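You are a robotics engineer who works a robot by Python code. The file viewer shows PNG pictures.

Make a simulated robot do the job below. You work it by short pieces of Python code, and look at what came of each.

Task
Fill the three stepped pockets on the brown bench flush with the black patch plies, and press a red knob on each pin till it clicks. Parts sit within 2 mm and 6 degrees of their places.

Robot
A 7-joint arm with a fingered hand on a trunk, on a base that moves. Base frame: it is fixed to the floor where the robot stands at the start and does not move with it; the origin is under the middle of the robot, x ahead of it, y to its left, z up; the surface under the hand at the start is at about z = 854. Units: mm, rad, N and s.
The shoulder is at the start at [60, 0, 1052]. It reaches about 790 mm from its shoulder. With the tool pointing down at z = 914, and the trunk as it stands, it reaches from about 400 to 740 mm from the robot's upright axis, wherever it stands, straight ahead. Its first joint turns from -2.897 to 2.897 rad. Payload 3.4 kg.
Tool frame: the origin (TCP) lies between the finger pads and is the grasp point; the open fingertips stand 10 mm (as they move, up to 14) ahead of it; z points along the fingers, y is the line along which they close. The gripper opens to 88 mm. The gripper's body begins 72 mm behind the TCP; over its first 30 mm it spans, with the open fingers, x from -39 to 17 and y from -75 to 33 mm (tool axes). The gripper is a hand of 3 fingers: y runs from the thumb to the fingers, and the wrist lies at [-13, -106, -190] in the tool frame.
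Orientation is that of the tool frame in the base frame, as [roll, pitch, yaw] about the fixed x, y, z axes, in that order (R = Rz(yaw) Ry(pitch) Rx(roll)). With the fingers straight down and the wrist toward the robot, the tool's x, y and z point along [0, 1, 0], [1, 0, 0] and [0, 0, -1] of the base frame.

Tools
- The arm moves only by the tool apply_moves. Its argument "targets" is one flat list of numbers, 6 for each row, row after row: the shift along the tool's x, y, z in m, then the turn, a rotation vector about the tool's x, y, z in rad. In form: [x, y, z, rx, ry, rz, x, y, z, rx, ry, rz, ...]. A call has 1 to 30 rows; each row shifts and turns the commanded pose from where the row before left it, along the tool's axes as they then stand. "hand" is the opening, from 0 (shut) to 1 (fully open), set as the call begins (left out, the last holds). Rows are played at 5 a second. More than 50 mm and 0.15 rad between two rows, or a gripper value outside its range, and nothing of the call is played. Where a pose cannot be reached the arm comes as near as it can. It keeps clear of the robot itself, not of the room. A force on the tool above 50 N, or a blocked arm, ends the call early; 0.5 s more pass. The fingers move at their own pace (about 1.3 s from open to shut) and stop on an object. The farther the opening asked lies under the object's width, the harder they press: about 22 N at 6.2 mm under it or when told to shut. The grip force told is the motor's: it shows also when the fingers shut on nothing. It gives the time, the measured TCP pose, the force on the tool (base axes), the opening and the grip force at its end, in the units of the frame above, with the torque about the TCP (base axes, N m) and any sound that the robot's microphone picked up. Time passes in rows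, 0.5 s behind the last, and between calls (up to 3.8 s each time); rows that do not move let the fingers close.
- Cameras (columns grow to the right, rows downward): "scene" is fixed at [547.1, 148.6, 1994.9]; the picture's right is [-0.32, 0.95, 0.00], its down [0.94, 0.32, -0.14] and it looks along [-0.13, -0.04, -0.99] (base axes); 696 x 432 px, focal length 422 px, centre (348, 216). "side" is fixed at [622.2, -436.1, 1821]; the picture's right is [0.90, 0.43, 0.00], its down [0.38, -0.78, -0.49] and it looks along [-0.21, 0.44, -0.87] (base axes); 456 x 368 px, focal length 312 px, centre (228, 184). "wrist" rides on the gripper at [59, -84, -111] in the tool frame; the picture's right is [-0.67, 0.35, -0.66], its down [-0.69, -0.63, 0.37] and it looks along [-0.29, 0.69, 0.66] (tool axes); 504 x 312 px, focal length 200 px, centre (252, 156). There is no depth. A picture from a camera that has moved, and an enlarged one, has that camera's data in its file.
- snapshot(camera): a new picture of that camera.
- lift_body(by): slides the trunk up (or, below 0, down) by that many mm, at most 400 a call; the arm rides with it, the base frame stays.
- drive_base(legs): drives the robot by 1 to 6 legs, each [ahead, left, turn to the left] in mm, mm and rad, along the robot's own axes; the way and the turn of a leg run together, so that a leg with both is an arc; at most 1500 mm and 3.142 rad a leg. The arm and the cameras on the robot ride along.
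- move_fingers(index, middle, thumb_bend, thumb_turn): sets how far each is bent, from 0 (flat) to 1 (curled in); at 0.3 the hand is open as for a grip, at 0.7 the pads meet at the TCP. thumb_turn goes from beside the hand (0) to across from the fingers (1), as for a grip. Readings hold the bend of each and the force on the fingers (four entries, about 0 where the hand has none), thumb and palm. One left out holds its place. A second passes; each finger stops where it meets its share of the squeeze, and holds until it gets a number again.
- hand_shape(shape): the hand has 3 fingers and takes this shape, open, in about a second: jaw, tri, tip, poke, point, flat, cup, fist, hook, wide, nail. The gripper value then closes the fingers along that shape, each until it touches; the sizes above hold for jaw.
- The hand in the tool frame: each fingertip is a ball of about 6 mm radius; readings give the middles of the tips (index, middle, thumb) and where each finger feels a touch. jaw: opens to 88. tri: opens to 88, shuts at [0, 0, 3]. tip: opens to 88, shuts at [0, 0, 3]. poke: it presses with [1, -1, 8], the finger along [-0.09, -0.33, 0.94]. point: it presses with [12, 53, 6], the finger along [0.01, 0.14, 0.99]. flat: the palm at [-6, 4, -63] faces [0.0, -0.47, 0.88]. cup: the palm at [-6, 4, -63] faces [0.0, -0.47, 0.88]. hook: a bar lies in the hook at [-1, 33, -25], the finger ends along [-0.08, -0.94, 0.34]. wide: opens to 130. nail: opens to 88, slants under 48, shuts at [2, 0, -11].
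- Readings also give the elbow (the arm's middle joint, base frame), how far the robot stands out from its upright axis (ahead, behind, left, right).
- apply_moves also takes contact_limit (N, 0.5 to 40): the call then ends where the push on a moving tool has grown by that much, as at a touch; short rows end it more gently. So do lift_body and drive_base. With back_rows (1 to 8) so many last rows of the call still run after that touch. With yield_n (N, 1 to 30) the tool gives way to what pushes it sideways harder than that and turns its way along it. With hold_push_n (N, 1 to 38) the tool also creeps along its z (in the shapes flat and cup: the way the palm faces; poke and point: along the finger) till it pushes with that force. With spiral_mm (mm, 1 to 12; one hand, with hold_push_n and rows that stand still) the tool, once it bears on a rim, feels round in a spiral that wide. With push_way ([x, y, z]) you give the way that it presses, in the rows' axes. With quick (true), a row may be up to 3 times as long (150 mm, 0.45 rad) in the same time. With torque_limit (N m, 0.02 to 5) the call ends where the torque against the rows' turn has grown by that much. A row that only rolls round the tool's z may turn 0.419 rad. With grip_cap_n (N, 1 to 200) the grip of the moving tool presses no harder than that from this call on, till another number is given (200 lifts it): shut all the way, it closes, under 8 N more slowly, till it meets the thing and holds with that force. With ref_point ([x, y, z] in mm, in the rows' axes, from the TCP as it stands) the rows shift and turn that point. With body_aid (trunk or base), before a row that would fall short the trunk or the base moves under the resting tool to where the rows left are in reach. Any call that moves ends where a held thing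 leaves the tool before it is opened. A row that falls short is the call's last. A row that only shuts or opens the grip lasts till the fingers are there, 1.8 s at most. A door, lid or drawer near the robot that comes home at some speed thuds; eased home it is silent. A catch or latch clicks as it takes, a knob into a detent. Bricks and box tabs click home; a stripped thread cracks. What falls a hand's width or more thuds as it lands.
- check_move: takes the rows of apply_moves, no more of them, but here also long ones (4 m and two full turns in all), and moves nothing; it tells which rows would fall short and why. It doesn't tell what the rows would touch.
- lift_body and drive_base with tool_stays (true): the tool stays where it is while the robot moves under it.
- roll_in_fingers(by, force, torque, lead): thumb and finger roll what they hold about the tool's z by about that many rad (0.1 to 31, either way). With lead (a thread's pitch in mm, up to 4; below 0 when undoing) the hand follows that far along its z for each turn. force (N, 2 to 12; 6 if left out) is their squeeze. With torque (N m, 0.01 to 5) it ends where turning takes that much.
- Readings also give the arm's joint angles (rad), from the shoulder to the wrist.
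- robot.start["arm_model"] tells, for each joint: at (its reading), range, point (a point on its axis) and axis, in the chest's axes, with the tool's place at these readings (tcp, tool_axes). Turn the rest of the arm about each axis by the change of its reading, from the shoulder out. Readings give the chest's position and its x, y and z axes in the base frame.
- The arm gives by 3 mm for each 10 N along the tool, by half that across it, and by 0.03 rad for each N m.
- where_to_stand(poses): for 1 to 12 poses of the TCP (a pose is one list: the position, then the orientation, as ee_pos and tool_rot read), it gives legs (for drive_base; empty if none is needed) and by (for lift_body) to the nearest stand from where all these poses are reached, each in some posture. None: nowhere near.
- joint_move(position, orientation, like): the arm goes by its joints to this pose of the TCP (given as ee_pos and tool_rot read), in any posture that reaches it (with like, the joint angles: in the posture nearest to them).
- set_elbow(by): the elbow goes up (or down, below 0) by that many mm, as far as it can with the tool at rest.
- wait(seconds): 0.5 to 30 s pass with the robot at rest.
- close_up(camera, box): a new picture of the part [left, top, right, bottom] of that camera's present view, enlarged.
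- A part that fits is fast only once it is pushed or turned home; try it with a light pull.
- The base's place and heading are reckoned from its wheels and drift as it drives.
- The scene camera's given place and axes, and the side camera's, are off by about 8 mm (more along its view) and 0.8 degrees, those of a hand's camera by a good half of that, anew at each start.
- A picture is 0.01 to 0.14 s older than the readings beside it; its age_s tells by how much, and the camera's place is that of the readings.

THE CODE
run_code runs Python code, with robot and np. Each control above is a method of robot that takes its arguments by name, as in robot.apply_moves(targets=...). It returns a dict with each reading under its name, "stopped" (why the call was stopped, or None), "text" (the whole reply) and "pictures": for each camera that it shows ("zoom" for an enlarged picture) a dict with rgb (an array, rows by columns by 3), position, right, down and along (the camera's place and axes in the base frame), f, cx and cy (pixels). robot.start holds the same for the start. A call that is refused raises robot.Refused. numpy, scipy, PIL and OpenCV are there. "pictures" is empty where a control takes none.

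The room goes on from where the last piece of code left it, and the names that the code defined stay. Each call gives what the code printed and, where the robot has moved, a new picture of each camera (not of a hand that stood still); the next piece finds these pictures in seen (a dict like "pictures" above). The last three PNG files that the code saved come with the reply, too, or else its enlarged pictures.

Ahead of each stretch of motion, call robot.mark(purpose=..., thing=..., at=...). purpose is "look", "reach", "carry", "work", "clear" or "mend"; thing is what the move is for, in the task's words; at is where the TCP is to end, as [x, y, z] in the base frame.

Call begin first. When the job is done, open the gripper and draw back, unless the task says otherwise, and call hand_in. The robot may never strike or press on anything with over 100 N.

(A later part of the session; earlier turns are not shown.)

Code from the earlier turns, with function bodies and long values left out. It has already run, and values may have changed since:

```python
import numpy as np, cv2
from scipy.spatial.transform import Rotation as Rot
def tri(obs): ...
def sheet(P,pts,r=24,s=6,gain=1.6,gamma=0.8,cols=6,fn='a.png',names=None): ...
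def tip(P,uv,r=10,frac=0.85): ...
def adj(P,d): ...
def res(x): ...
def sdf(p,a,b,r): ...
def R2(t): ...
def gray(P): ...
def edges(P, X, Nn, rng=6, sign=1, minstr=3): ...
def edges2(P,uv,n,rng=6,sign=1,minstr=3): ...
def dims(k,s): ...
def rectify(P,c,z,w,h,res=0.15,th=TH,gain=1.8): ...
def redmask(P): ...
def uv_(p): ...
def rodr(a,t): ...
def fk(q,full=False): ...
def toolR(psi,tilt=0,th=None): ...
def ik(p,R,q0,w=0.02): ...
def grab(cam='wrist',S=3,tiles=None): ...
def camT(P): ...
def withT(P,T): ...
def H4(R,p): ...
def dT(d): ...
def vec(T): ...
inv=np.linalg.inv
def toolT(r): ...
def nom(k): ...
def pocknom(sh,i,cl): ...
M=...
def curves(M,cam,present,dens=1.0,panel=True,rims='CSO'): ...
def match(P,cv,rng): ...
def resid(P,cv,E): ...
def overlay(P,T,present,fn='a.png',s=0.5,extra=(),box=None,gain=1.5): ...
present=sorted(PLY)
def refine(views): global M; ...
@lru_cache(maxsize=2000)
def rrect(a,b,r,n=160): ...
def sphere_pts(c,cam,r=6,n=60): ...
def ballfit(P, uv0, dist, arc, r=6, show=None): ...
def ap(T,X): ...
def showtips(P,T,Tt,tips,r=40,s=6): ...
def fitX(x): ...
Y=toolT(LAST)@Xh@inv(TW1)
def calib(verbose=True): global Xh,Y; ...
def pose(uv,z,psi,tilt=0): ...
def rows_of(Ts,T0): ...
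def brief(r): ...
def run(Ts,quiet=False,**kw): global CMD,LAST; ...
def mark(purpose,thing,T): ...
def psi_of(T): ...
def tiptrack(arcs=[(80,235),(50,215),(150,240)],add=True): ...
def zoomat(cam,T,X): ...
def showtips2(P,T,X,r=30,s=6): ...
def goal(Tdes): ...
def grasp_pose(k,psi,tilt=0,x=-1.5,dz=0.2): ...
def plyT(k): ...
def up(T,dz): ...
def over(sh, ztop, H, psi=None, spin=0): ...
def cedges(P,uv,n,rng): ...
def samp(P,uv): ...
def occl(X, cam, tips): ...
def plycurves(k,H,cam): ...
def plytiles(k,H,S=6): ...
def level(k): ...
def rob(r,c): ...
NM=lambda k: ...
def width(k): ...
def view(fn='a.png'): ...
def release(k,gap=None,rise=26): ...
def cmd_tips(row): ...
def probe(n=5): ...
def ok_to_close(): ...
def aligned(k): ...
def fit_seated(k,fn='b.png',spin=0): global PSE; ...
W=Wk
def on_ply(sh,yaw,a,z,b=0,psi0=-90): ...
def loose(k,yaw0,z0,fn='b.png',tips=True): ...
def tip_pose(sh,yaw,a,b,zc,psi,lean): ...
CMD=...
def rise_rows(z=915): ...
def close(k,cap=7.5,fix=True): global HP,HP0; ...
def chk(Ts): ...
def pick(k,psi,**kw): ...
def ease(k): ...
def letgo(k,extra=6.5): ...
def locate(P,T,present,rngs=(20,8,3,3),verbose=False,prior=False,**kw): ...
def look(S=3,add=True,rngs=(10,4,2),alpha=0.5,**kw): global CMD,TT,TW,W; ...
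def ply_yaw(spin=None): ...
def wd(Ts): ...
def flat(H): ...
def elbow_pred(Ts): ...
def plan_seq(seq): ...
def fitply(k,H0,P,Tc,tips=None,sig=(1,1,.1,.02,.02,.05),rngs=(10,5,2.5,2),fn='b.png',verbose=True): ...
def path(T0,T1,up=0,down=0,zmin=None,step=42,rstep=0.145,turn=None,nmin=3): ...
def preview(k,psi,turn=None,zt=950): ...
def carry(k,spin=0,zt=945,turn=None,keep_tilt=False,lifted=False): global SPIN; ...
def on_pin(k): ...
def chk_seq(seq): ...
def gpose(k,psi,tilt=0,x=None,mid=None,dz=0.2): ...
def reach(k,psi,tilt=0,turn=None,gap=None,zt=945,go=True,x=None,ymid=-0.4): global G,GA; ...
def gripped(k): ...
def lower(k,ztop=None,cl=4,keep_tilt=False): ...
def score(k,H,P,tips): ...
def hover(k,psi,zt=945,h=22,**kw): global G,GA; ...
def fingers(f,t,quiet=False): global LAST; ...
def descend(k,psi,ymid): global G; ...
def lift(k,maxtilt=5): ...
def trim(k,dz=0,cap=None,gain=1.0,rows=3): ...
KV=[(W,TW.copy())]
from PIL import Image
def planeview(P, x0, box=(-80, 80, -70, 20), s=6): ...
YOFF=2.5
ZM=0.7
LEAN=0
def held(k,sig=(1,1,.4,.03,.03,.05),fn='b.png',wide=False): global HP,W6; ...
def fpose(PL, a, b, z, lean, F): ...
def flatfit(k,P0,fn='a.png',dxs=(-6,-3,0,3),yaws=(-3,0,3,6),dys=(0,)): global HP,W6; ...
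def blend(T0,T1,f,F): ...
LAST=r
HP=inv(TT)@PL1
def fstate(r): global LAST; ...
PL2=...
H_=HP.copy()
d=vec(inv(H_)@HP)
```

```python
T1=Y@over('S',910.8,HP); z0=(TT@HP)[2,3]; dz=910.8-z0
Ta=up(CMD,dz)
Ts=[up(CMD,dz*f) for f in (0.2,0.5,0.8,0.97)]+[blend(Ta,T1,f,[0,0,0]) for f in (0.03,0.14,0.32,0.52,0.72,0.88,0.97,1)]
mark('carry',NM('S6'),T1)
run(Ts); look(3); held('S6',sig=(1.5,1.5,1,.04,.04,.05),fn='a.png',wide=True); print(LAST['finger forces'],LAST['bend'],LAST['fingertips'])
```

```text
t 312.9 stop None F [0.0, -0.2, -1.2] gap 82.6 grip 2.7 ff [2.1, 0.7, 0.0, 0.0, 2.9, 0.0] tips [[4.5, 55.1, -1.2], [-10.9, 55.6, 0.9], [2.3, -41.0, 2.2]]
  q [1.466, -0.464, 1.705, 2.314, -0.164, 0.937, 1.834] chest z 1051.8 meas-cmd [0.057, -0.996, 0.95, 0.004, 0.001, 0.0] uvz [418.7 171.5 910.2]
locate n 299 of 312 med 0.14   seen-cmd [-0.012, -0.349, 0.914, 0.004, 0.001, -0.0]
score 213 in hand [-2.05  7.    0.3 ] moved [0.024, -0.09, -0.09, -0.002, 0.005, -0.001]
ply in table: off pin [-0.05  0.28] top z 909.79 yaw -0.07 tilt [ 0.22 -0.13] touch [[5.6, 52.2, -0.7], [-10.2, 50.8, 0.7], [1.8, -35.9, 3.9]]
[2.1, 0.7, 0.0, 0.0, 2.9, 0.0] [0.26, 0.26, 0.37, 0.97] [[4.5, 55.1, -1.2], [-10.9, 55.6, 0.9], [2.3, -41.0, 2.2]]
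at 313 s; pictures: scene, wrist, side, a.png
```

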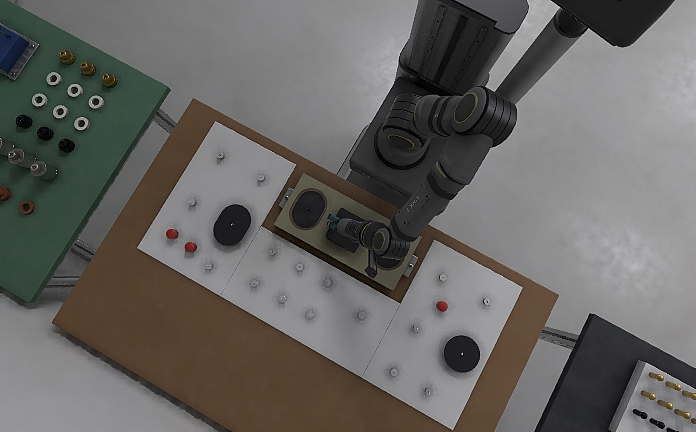

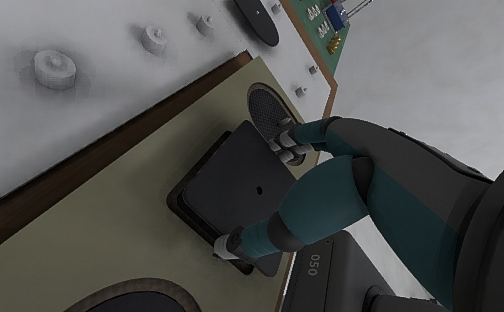

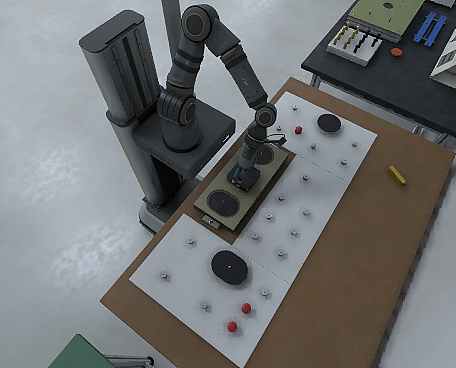

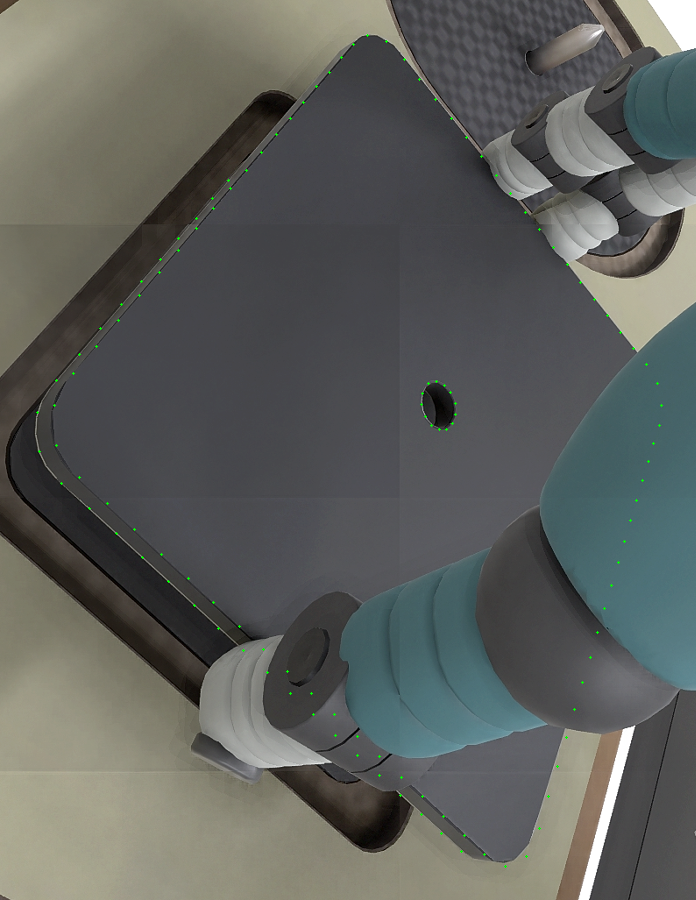

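```python
lower('S6',ztop=893.2,keep_tilt=True,cl=3); print(on_pin('S6'),LAST['finger forces'])
```

```text
t 314.2 stop None F [0.5, -0.1, -1.6] gap 82.6 grip 2.8 ff [2.0, 0.7, 0.0, 0.0, 2.9, 0.1] tips [[4.5, 55.1, -1.2], [-10.9, 55.6, 0.9], [2.3, -41.0, 2.2]]
  q [1.546, -0.504, 1.794, 2.325, -0.126, 0.883, 1.833] chest z 1051.8 meas-cmd [-0.053, 0.324, 0.622, 0.003, -0.004, 0.002] uvz [418.6 170.3 893. ]
locate n 282 of 297 med 0.13   seen-cmd [-0.007, 0.086, 0.24, 0.001, -0.003, 0.001]
score 237 in hand [-1.98  6.88  0.21] moved [0.07, 0.118, 0.086, 0.001, 0.001, 0.002]
ply in table: off pin [0.05 0.04] top z 893.05 yaw 0.05 tilt [ 0.2 -0.1] touch [[4.9, 50.6, -0.9], [-9.5, 50.9, 1.5], [1.8, -37.3, 4.0]]
tips z above ply level [8.1 6.9 8. ]
True [2.0, 0.7, 0.0, 0.0, 2.9, 0.1]
at 314 s; pictures: scene, wrist, side, b.png
```

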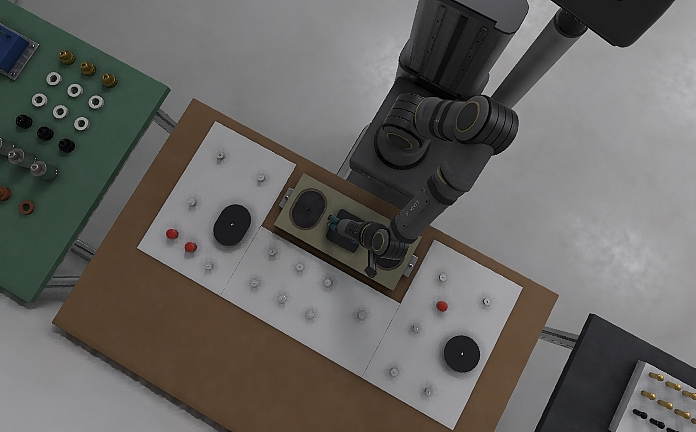

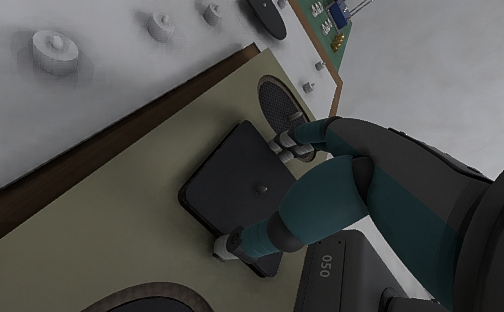

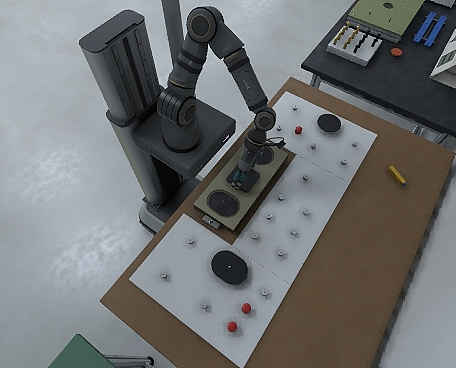

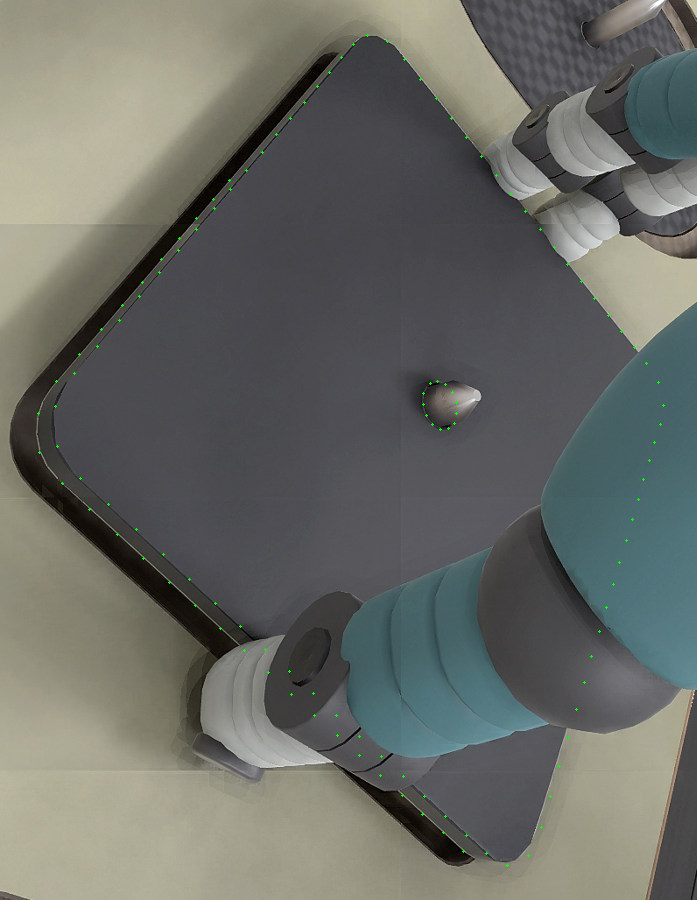

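```python
letgo('S6',22); loose('S6',0,level('S6'),fn='b.png')
```

```text
t 315.7 stop None F [0.1, 0.2, -0.5] gap 111.5 grip 0.1 ff [0.0, 0.0, 0.1, 0.0, 0.1, 0.0] tips [[5.8, 60.4, -4.8], [-9.6, 60.9, -3.2], [-0.5, -62.1, -5.4]]
  q [1.548, -0.506, 1.794, 2.325, -0.126, 0.881, 1.833] chest z 1051.8 meas-cmd [-0.023, 0.432, 0.917, 0.003, -0.004, 0.002] uvz [418.6 170.2 892.7]
locate n 324 of 333 med 0.11   seen-cmd [0.02, 0.181, 0.497, 0.001, -0.004, 0.001]
ply n [160, 2, 17] inl 162 shift [0.755, 0.179, -0.388, -0.026, -0.001, 0.003] edge 0.76 t 3.96
loose ply [ 0.76  0.18 -0.39] yaw 0.15 tilt [-0.05  1.47]
at 316 s; pictures: scene, wrist, side, c.png, b.png
```

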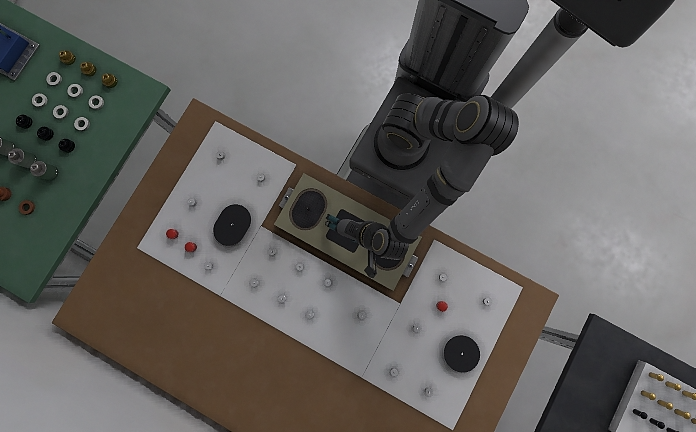

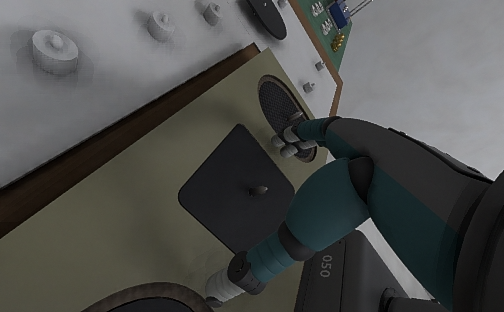

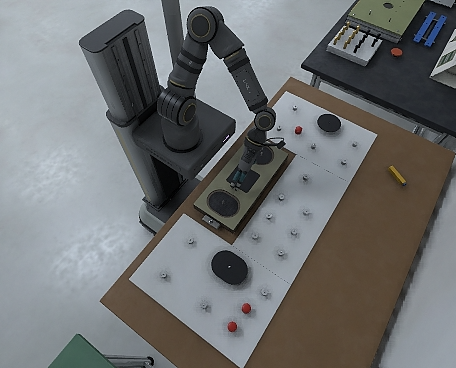

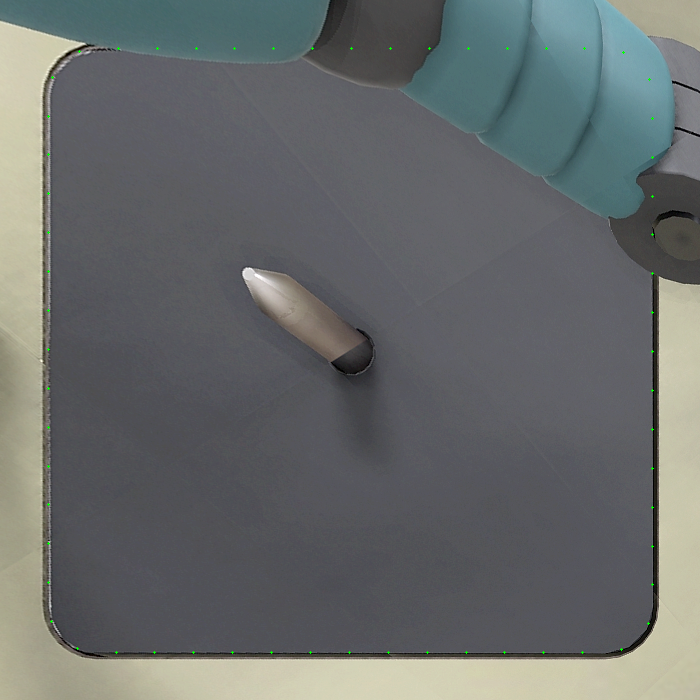

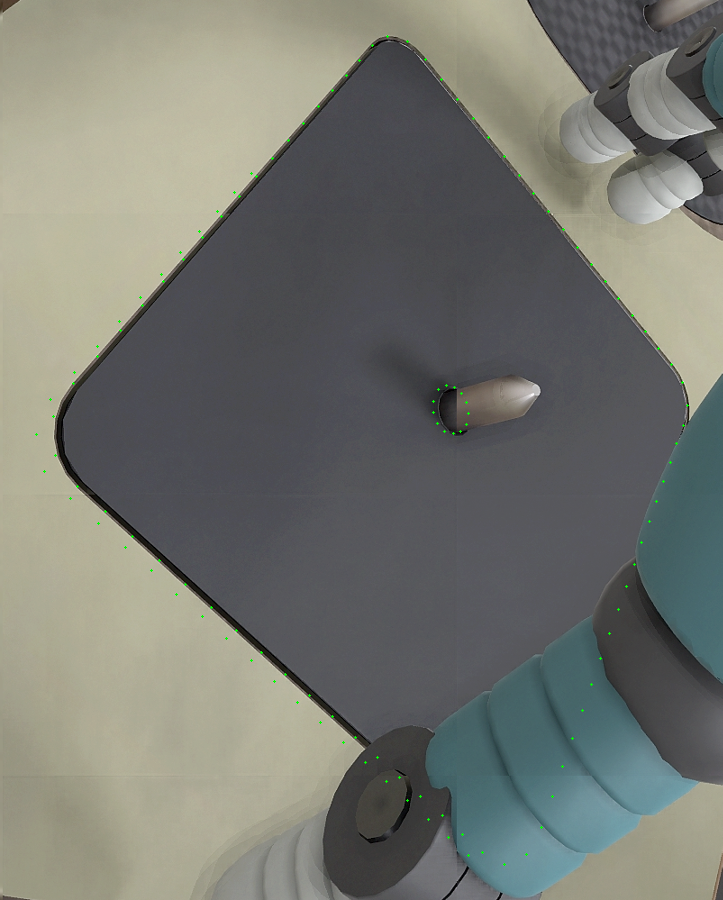

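```python
def gpose(k,psi,tilt=0,x=None,mid=None,dz=0.2):
    R=toolR(psi,tilt,0)@rodr(np.array([1.,0,0]),np.radians(LEAN))@rodr(np.array([0,1.,0]),np.radians(ROLL)); x=XOFF if x is None else x
    return H4(R,np.r_[M['c'][k],M['zply']-2+dz]-R@np.array([x,YOFF,ZM]))
XOFF=-1.0; ROLL=0; LEAN=1.2; YOFF=5.0; ZM=-1.0
Ts=rise_rows(); mark('clear',NM('S6'),Ts[-1]); 
G=gpose('O6',-90); GA=('O6',-90,LEAN); T1=up(Y@G@dT(np.r_[0,4,0,0,0,0]),20)
Ts+=path(Ts[-1],T1,up=30,down=45)
c=chk(Ts)
if 'every row is in reach' in c['text']:
    mark('reach',NM('O6'),Y@G); run(Ts,hand=96.5/130,grip_cap_n=6.5); look(3)
    print(LAST['bend'],LAST['fingertips'])
    Image.fromarray(planeview(W,10)).save('b.png')
```

```text
13 rows: every row is in reach
t 319.0 stop None F [0.2, -0.4, 0.3] gap 96.2 grip 0.0 ff [0.1, 0.1, 0.1, 0.0, 0.0, 0.0] tips [[5.0, 53.8, 0.0], [-9.1, 54.0, 1.5], [-0.8, -54.4, -0.4]]
  q [2.827, -0.956, 2.075, 1.604, 0.367, 0.679, 0.922] chest z 1052.5 meas-cmd [2.091, 0.3, 1.34, 0.004, -0.004, -0.001] uvz [ 555.1 -116.1  890.4]
locate n 39 of 39 med 0.12   seen-cmd [1.998, 0.918, 1.223, 0.002, -0.004, -0.002]
[0.28, 0.27, 0.19, 0.97] [[5.0, 53.8, 0.0], [-9.1, 54.0, 1.5], [-0.8, -54.4, -0.4]]
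at 319 s; pictures: scene, wrist, side, b.png
```

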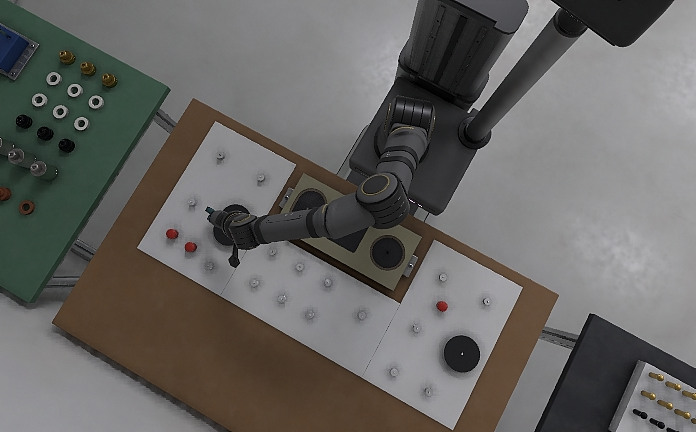

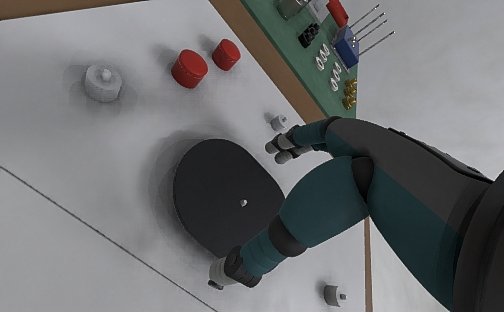

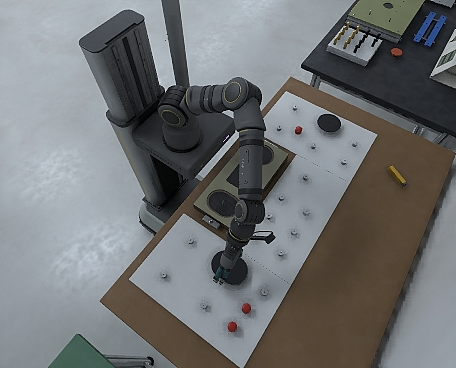

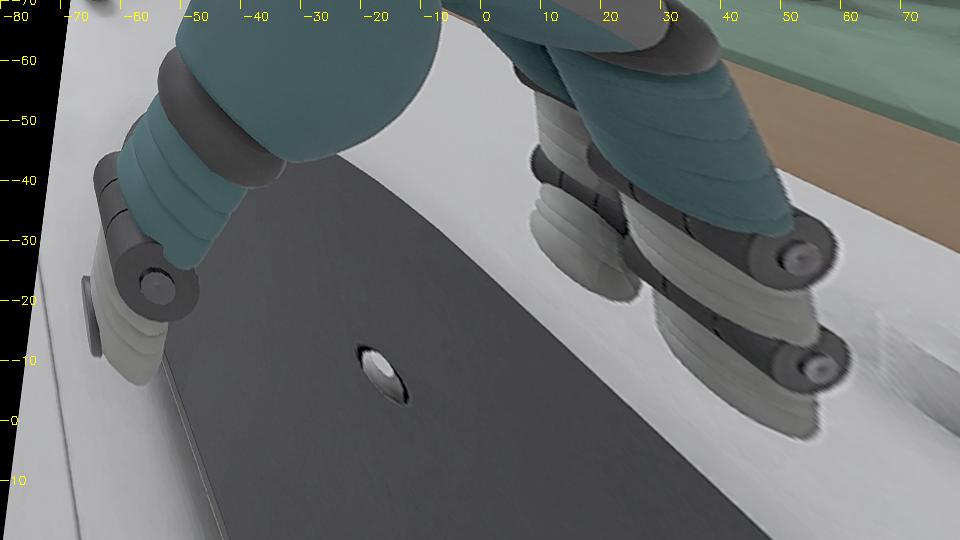

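```python
KV.append((W,TW.copy()))
YOFF=5.5
descend('O6',-90,1.8)
KV.append((W,TW.copy()))
print(LAST['finger forces'],LAST.get('touch'))
if ok_to_close():
    fstate(robot.move_fingers(thumb_bend=0.58,thumb_turn=1.0))
    look(3,add=False,alpha=0)
    HP=inv(TT)@plyT('O6'); HP0=HP.copy(); held('O6',sig=(1.5,1.5,.5,.02,.02,.05),fn='a.png',wide=True)
    print(ap(inv(TT@HP)@TT,LAST['fingertips']).round(1))
    Image.fromarray(planeview(W,10)).save('b.png')
```

```text
t 320.3 stop None F [0.0, -0.7, -0.1] gap 96.2 grip 0.1 ff [0.4, 0.0, 0.0, 0.0, 0.0, 0.0] tips [[5.0, 53.8, 0.0], [-9.1, 54.0, 1.5], [-0.8, -54.4, -0.4]]
  q [2.817, -0.984, 2.093, 1.63, 0.387, 0.639, 0.934] chest z 1052.5 meas-cmd [0.437, -0.423, 0.039, 0.004, -0.004, -0.001] uvz [ 553.5 -110.9  871.8]
locate n 40 of 40 med 0.13   seen-cmd [0.279, 0.961, -0.037, 0.003, -0.003, -0.001]
off grasp [ 0.262  0.975 -0.047  0.003 -0.003 -0.001] tips z [870.6 869.1 873.6]
[0.4, 0.0, 0.0, 0.0, 0.0, 0.0] [[6.2, 46.9, -3.9], None, None]
321.7 None ff [2.3, 0.9, 0.0, 0.0, 5.9, 0.0] bend [0.26, 0.27, 0.35, 0.99] tips [[5.2, 54.9, -0.9], [-9.2, 55.3, 0.6], [-3.3, -40.6, 3.0]] F [0.8, 2.1, 0.1] touch [[5.9, 49.4, -4.2], [-8.8, 49.7, -0.9], [-2.1, -36.0, -1.0]] grip 4.4
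locate n 39 of 39 med 0.16   seen-cmd [0.148, -2.498, 0.111, 0.002, -0.001, 0.0]
score 217 in hand [-1.11  7.13 -3.08] moved [0.175, 0.324, 0.189, -0.001, -0.001, 0.012]
ply in table: off pin [ 135.44 -160.02] top z 874.71 yaw 0.7 tilt [-0.03  0.06] touch [[5.9, 49.4, -4.2], [-8.8, 49.7, -0.9], [-2.1, -36.0, -1.0]]
[[  5.7 -47.8  -3.4]
 [ -8.7 -48.   -4.9]
 [ -1.6  47.9  -4.9]]
at 322 s; pictures: scene, wrist, side, a.png, b.png
```

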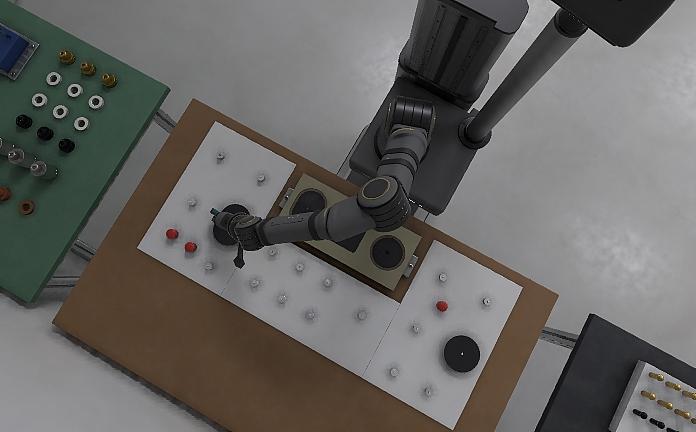

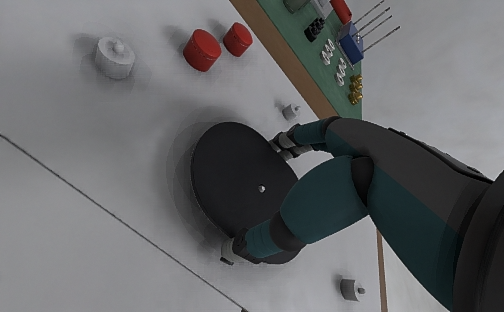

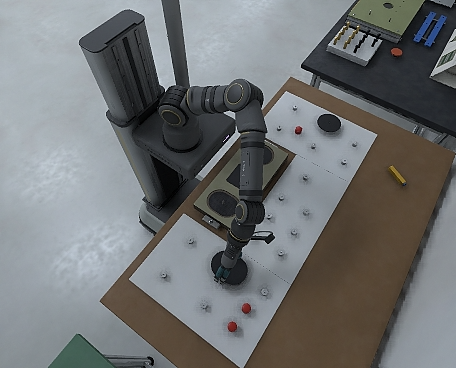

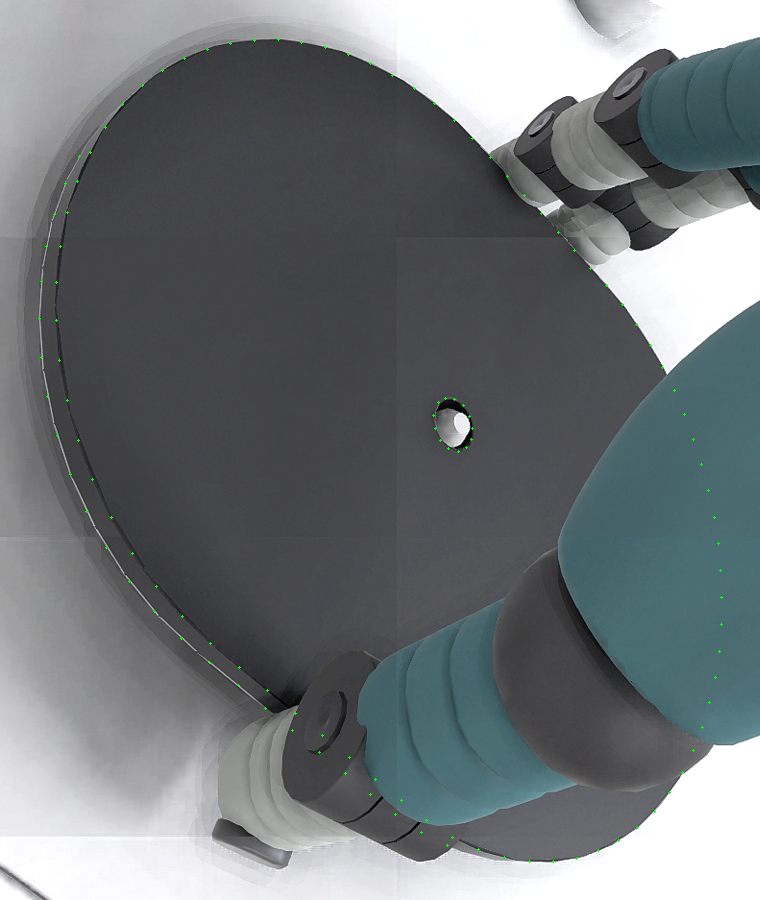

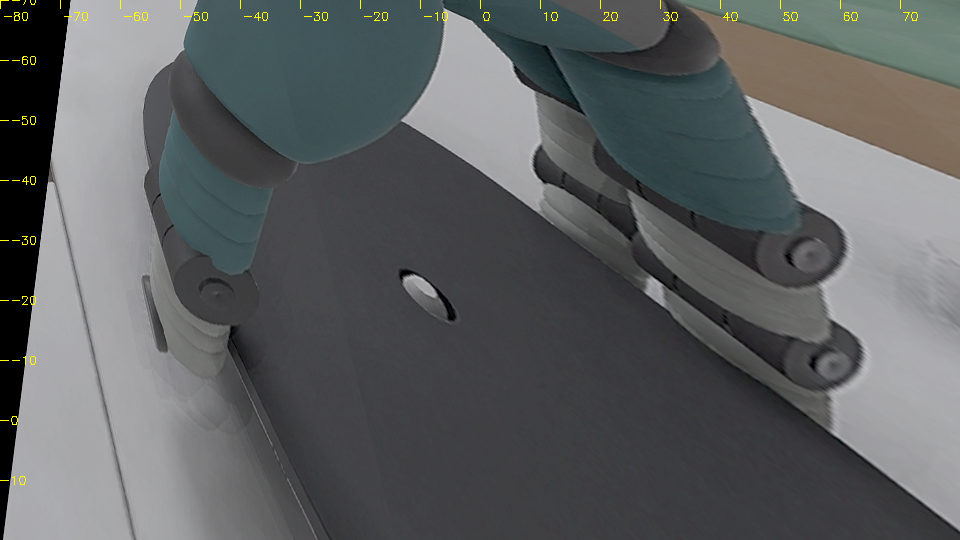

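```python
SPIN=0.0; present.remove('O6'); H_=HP.copy()
mark('carry',NM('O6'),Y@over('O',911.5,HP))
T0=CMD@dT(np.r_[0,-1.8,0,0,0,0])
run([up(T0,0.5),up(T0,3),up(T0,7),up(T0,12)]); look(3,add=False,alpha=0.3); held('O6',sig=(1.5,1.5,1,.04,.04,.05),fn='a.png',wide=True); print(LAST['finger forces'],LAST['bend'],LAST['fingertips'])
print(vec(inv(H_)@HP).round(3)); print(ap(inv(HP),LAST['fingertips']).round(1))
```

```text
t 323.3 stop None F [0.4, 0.3, -0.5] gap 81.3 grip 4.8 ff [2.8, 1.7, 0.0, 0.0, 4.6, 0.0] tips [[5.2, 55.4, -1.0], [-9.2, 55.3, 0.6], [-3.3, -40.6, 3.0]]
  q [2.8, -0.963, 2.072, 1.632, 0.379, 0.663, 0.93] chest z 1052.5 meas-cmd [-0.644, -0.568, 0.294, 0.002, -0.002, -0.001] uvz [ 552.5 -109.4  883.6]
locate n 0 of 0 med nan   seen-cmd [-0.644, -0.568, 0.294, 0.002, -0.002, -0.001]
score 209 in hand [-0.94  7.69 -2.96] moved [0.164, -0.566, -0.139, -0.004, 0.009, -0.002]
ply in table: off pin [ 134.81 -160.72] top z 886.38 yaw 0.62 tilt [0.54 0.28] touch [[5.9, 51.3, -3.3], [-10.0, 51.1, -0.2], [-2.1, -34.8, -0.5]]
[2.8, 1.7, 0.0, 0.0, 4.6, 0.0] [0.26, 0.27, 0.35, 0.99] [[5.2, 55.4, -1.0], [-9.2, 55.3, 0.6], [-3.3, -40.6, 3.0]]
[ 0.164 -0.566 -0.139 -0.004  0.009 -0.002]
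[[  5.7 -47.7  -3.3]
 [ -8.7 -47.4  -5. ]
 [ -1.9  48.5  -4.5]]
at 323 s; pictures: scene, wrist, side, a.png
```

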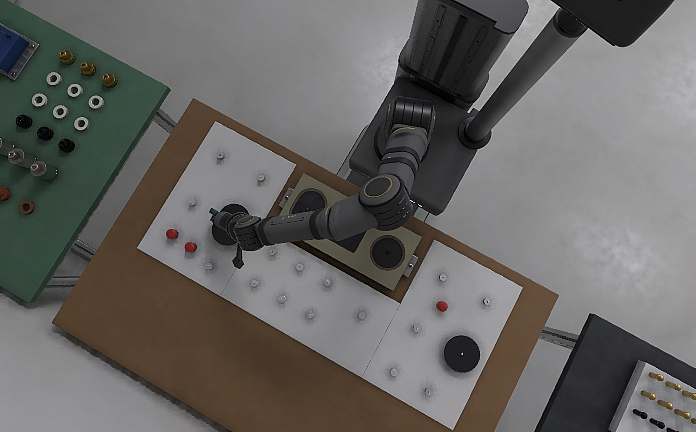

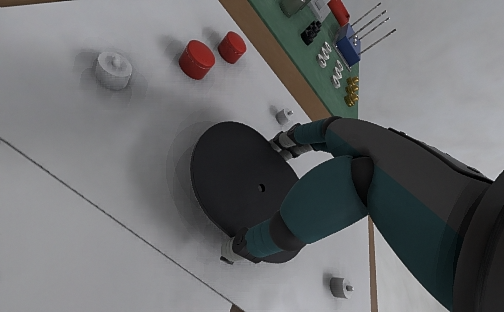

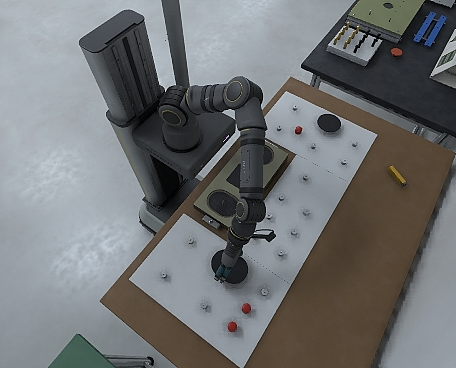

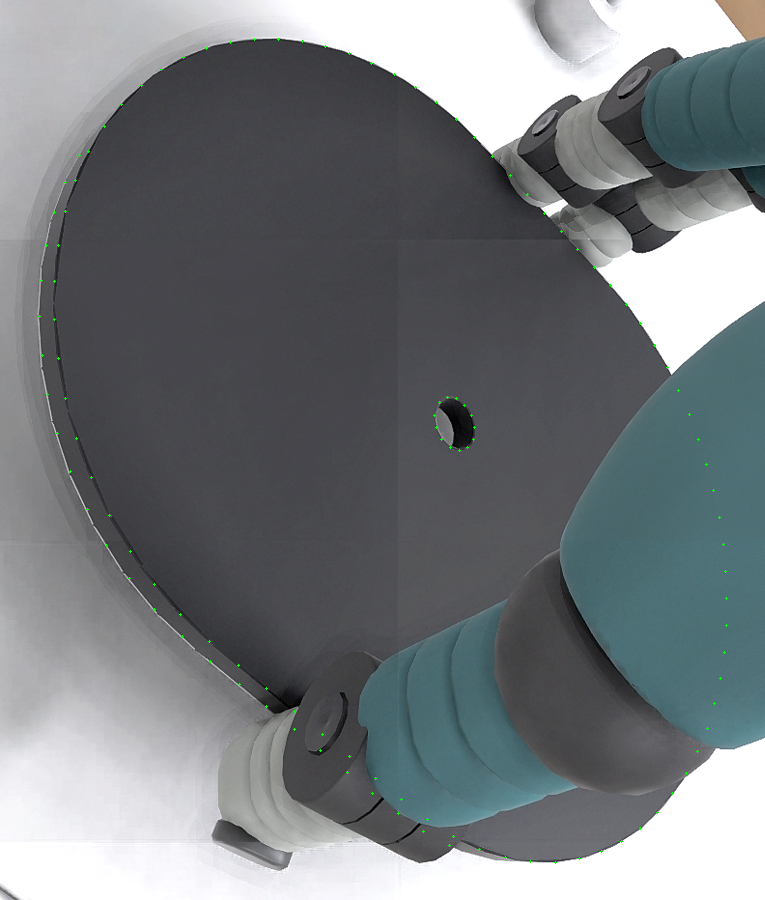

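```python
def carry2(k,spin=0,zt=935,step=28):
    global SPIN
    SPIN=np.radians(spin); T1=Y@over(k[0],911.5,HP,spin=SPIN); z0=(TT@HP)[2,3]
    Ts=path(CMD,T1,up=zt+4-z0,down=zt-912,step=step)
    c=chk(Ts); P=np.array([(inv(Y)@T@HP)[:3,3] for T in Ts]); print(P.round().tolist())
    if 'every row is in reach' not in c['text']: return False
    mark('carry',NM(k),T1); run(Ts)
    look(3); held(k,sig=(1.5,1.5,1,.04,.04,.05),fn='a.png',wide=True); print(LAST['finger forces'],ap(inv(HP),LAST['fingertips']).round(1).tolist())
    return not LAST['stopped']
if carry2('O6') and aligned('O6') and min(LAST['finger forces'][i] for i in (0,1,4))>0.8:
    lower('O6',keep_tilt=True,cl=3); print(on_pin('O6'),LAST['finger forces'])
```

```text
11 rows: every row is in reach
[[552.0, -117.0, 895.0], [548.0, -113.0, 913.0], [534.0, -96.0, 927.0], [516.0, -75.0, 932.0], [499.0, -54.0, 934.0], [481.0, -33.0, 934.0], [464.0, -12.0, 934.0], [446.0, 9.0, 932.0], [429.0, 29.0, 928.0], [418.0, 42.0, 919.0], [417.0, 44.0, 912.0]]
t 326.1 stop None F [-0.2, -0.1, -0.9] gap 81.3 grip 4.4 ff [2.7, 1.6, 0.0, 0.1, 4.5, 0.0] tips [[5.2, 55.4, -1.0], [-9.2, 55.3, 0.6], [-3.3, -40.6, 3.0]]
  q [1.744, -0.782, 1.515, 2.417, 0.304, 0.642, 1.147] chest z 1052.5 meas-cmd [-0.571, -1.389, 0.135, 0.0, 0.005, -0.004] uvz [417.3  52.7 908.7]
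locate n 137 of 143 med 0.15   seen-cmd [0.129, -0.635, 0.396, -0.0, 0.005, -0.003]
score 206 in hand [-0.86  7.89 -3.01] moved [0.069, -0.195, 0.051, 0.005, 0.02, 0.003]
ply in table: off pin [0.23 0.44] top z 911.17 yaw 0.38 tilt [ 0.88 -0.29] touch [[6.1, 50.6, -4.1], [-8.0, 50.5, -1.6], [-2.1, -35.1, -1.5]]
[2.7, 1.6, 0.0, 0.1, 4.5, 0.0] [[5.5, -47.5, -3.0], [-8.8, -47.2, -5.0], [-1.7, 48.6, -4.9]]
t 327.4 stop None F [-0.1, -0.3, -0.5] gap 81.3 grip 4.7 ff [2.7, 1.7, 0.0, 0.0, 4.8, 0.0] tips [[5.8, 56.3, -1.6], [-9.2, 55.3, 0.6], [-1.9, -40.2, 2.4]]
  q [1.778, -0.792, 1.581, 2.438, 0.333, 0.585, 1.173] chest z 1052.5 meas-cmd [-1.19, 0.54, 0.626, -0.002, 0.002, 0.002] uvz [416.7  50.9 893.3]
locate n 120 of 123 med 0.13   seen-cmd [-0.625, -0.111, 0.745, -0.0, 0.0, 0.002]
score 167 in hand [-0.6   8.07 -3.11] moved [0.263, -0.187, 0.098, 0.003, -0.0, 0.004]
ply in table: off pin [-0.35 -0.04] top z 896.08 yaw 0.11 tilt [-0.04 -0.15] touch [[6.8, 50.5, -4.8], [-9.5, 50.6, -1.4], [-2.3, -35.5, 0.1]]
tips z above ply level [9.2 6.6 7.3]
True [2.7, 1.7, 0.0, 0.0, 4.8, 0.0]
at 327 s; pictures: scene, wrist, side, a.png, b.png
```

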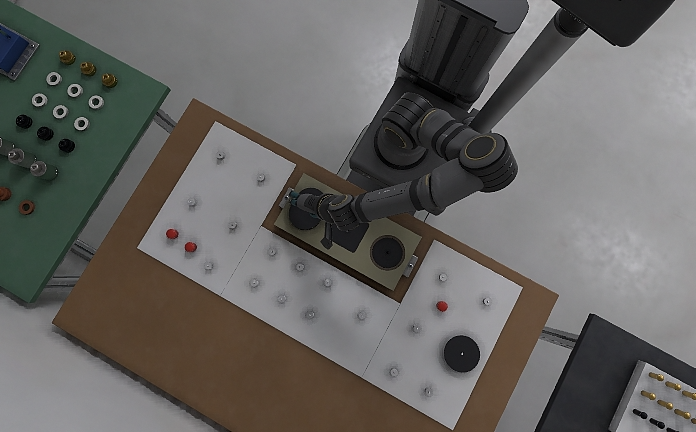

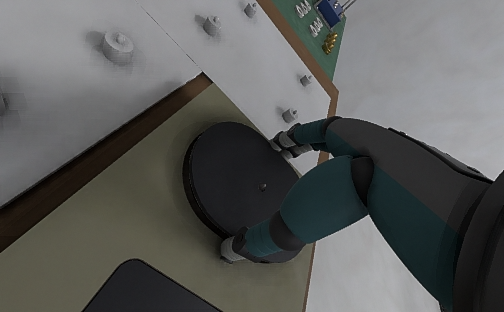

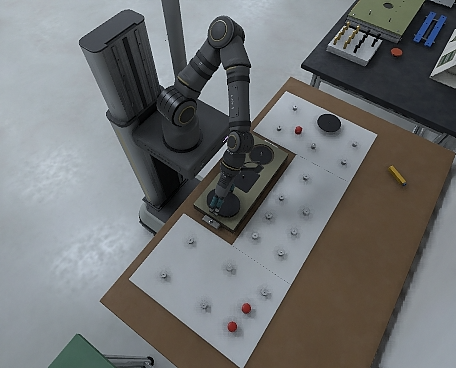

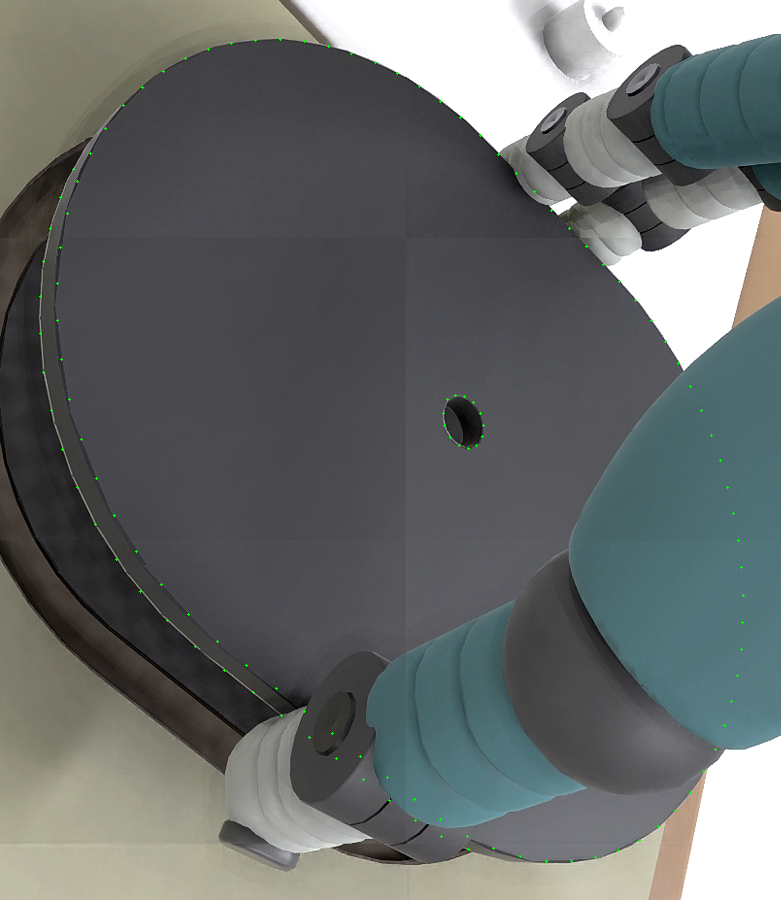

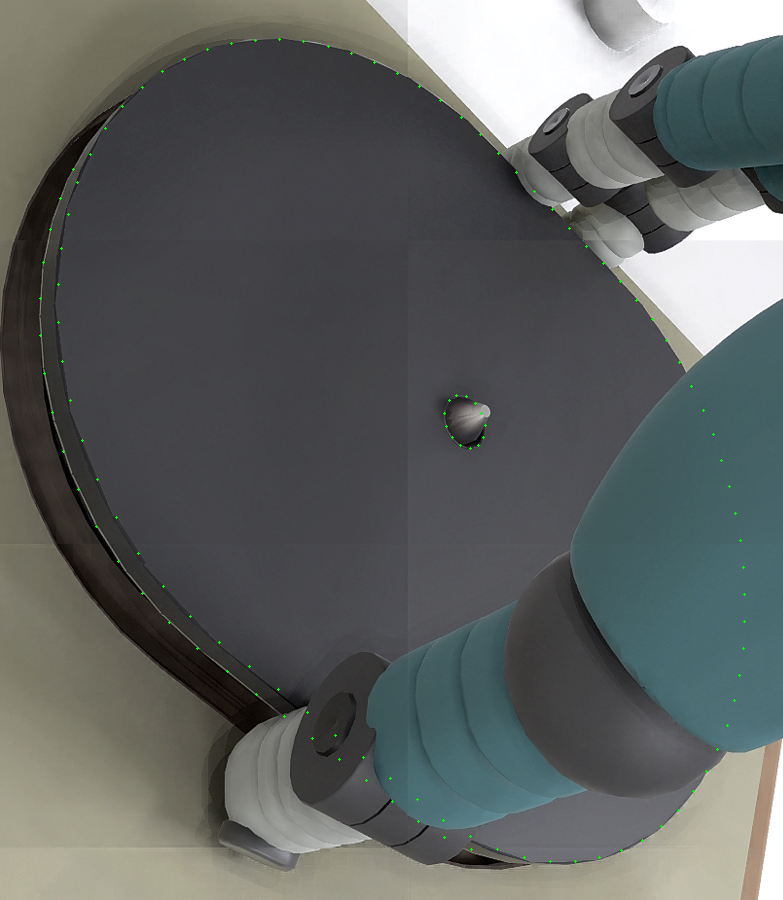

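```python
letgo('O6',26); loose('O6',0,level('O6'),fn='b.png')
```

```text
t 329.0 stop None F [-0.3, -0.8, 0.0] gap 113.5 grip 0.1 ff [0.0, 0.0, 0.0, 0.1, 0.0, 0.1] tips [[5.3, 62.4, -5.6], [-8.6, 61.1, -4.0], [0.4, -62.3, -5.2]]
  q [1.78, -0.792, 1.581, 2.436, 0.333, 0.585, 1.171] chest z 1052.5 meas-cmd [-0.991, 0.504, 0.532, -0.002, 0.002, 0.002] uvz [416.9  51.  893.4]
locate n 167 of 169 med 0.17   seen-cmd [-0.407, -0.041, 0.85, -0.001, 0.001, 0.001]
ply n [137, 0, 10] inl 120 shift [0.628, 0.525, 0.366, -0.019, -0.0, -0.005] edge 0.47 t 4.0
loose ply [0.63 0.52 0.37] yaw -0.26 tilt [0.  1.1]
at 329 s; pictures: scene, wrist, side, c.png, b.png
```

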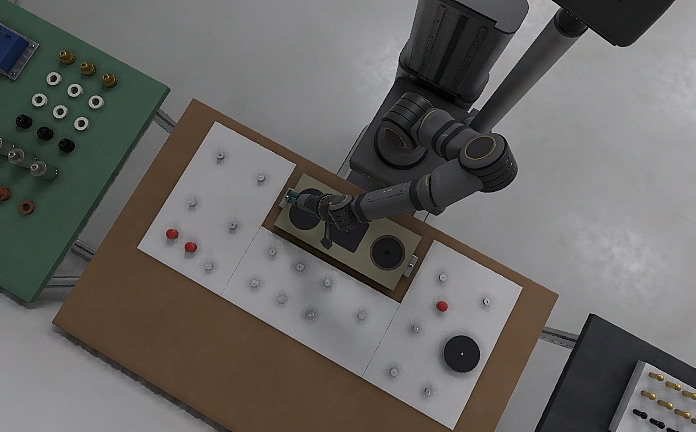

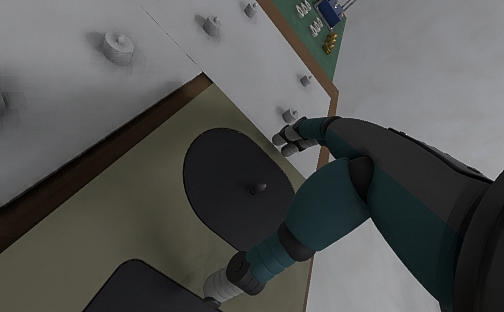

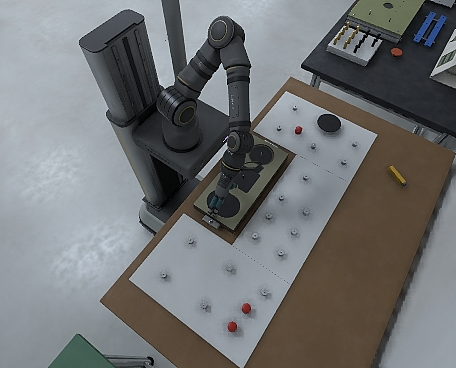

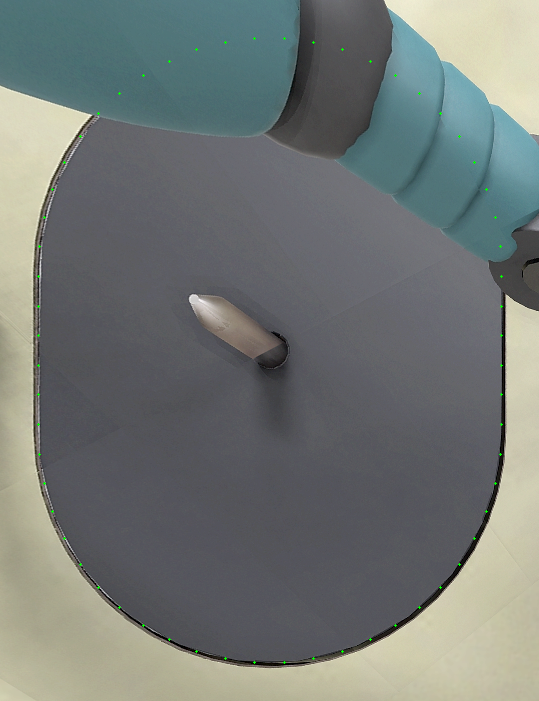

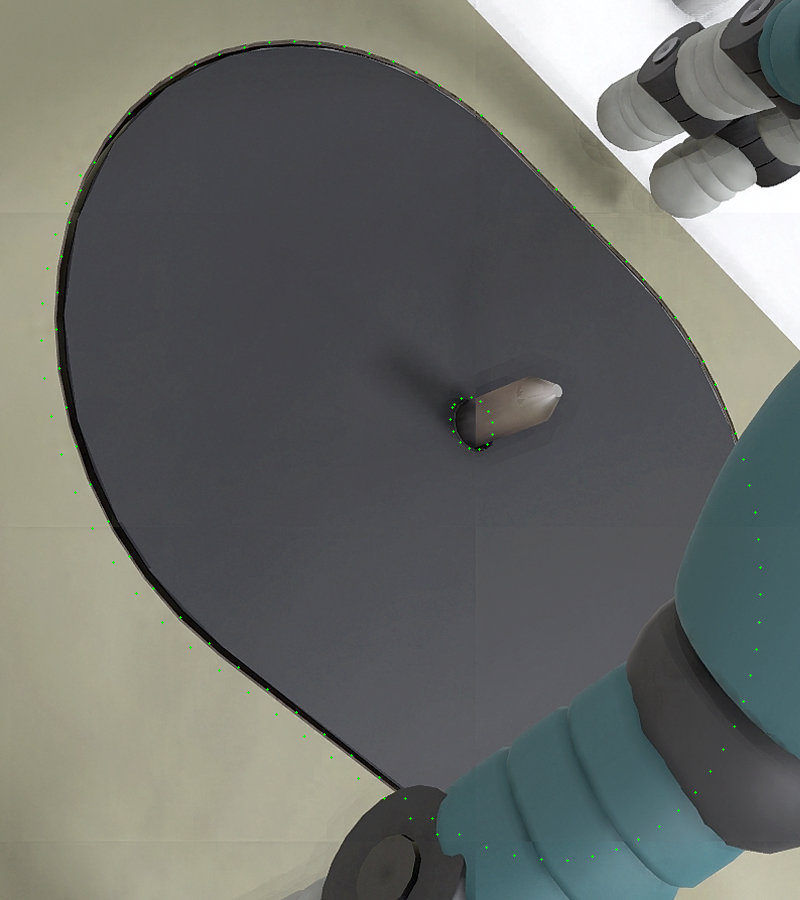

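```python
XOFF=-2.0; ROLL=0; LEAN=2.0; YOFF=6.2; ZM=-1.5
Ts=rise_rows(918)
G=gpose('C6',-30); GA=('C6',-30,LEAN); T1=up(Y@G@dT(np.r_[0,5,0,0,0,0]),21)
Ts+=path(Ts[-1],T1,up=30,down=45)
c=chk(Ts)
if 'every row is in reach' in c['text']:
    mark('reach',NM('C6'),Y@G); run(Ts,hand=102/130); look(3)
    print(LAST['bend'],LAST['fingertips'])
    Image.fromarray(planeview(W,10)).save('b.png')
```

```text
18 rows: every row is in reach
t 333.3 stop None F [-0.9, -0.8, 1.0] gap 100.1 grip 0.2 ff [0.0, 0.0, 0.1, 0.0, 0.0, 0.0] tips [[5.4, 56.4, -2.2], [-9.4, 56.2, -1.4], [0.3, -57.1, -1.5]]
  q [1.74, -1.279, 2.018, 0.915, 0.475, 1.178, 1.264] chest z 1053.5 meas-cmd [-0.55, -1.852, 0.839, -0.002, 0.002, -0.003] uvz [549.8 576.2 891.5]
locate n 127 of 128 med 0.11   seen-cmd [0.47, -1.726, 1.257, -0.004, 0.002, -0.004]
[0.26, 0.26, 0.08, 0.98] [[5.4, 56.4, -2.2], [-9.4, 56.2, -1.4], [0.3, -57.1, -1.5]]
at 333 s; pictures: scene, wrist, side, b.png
```

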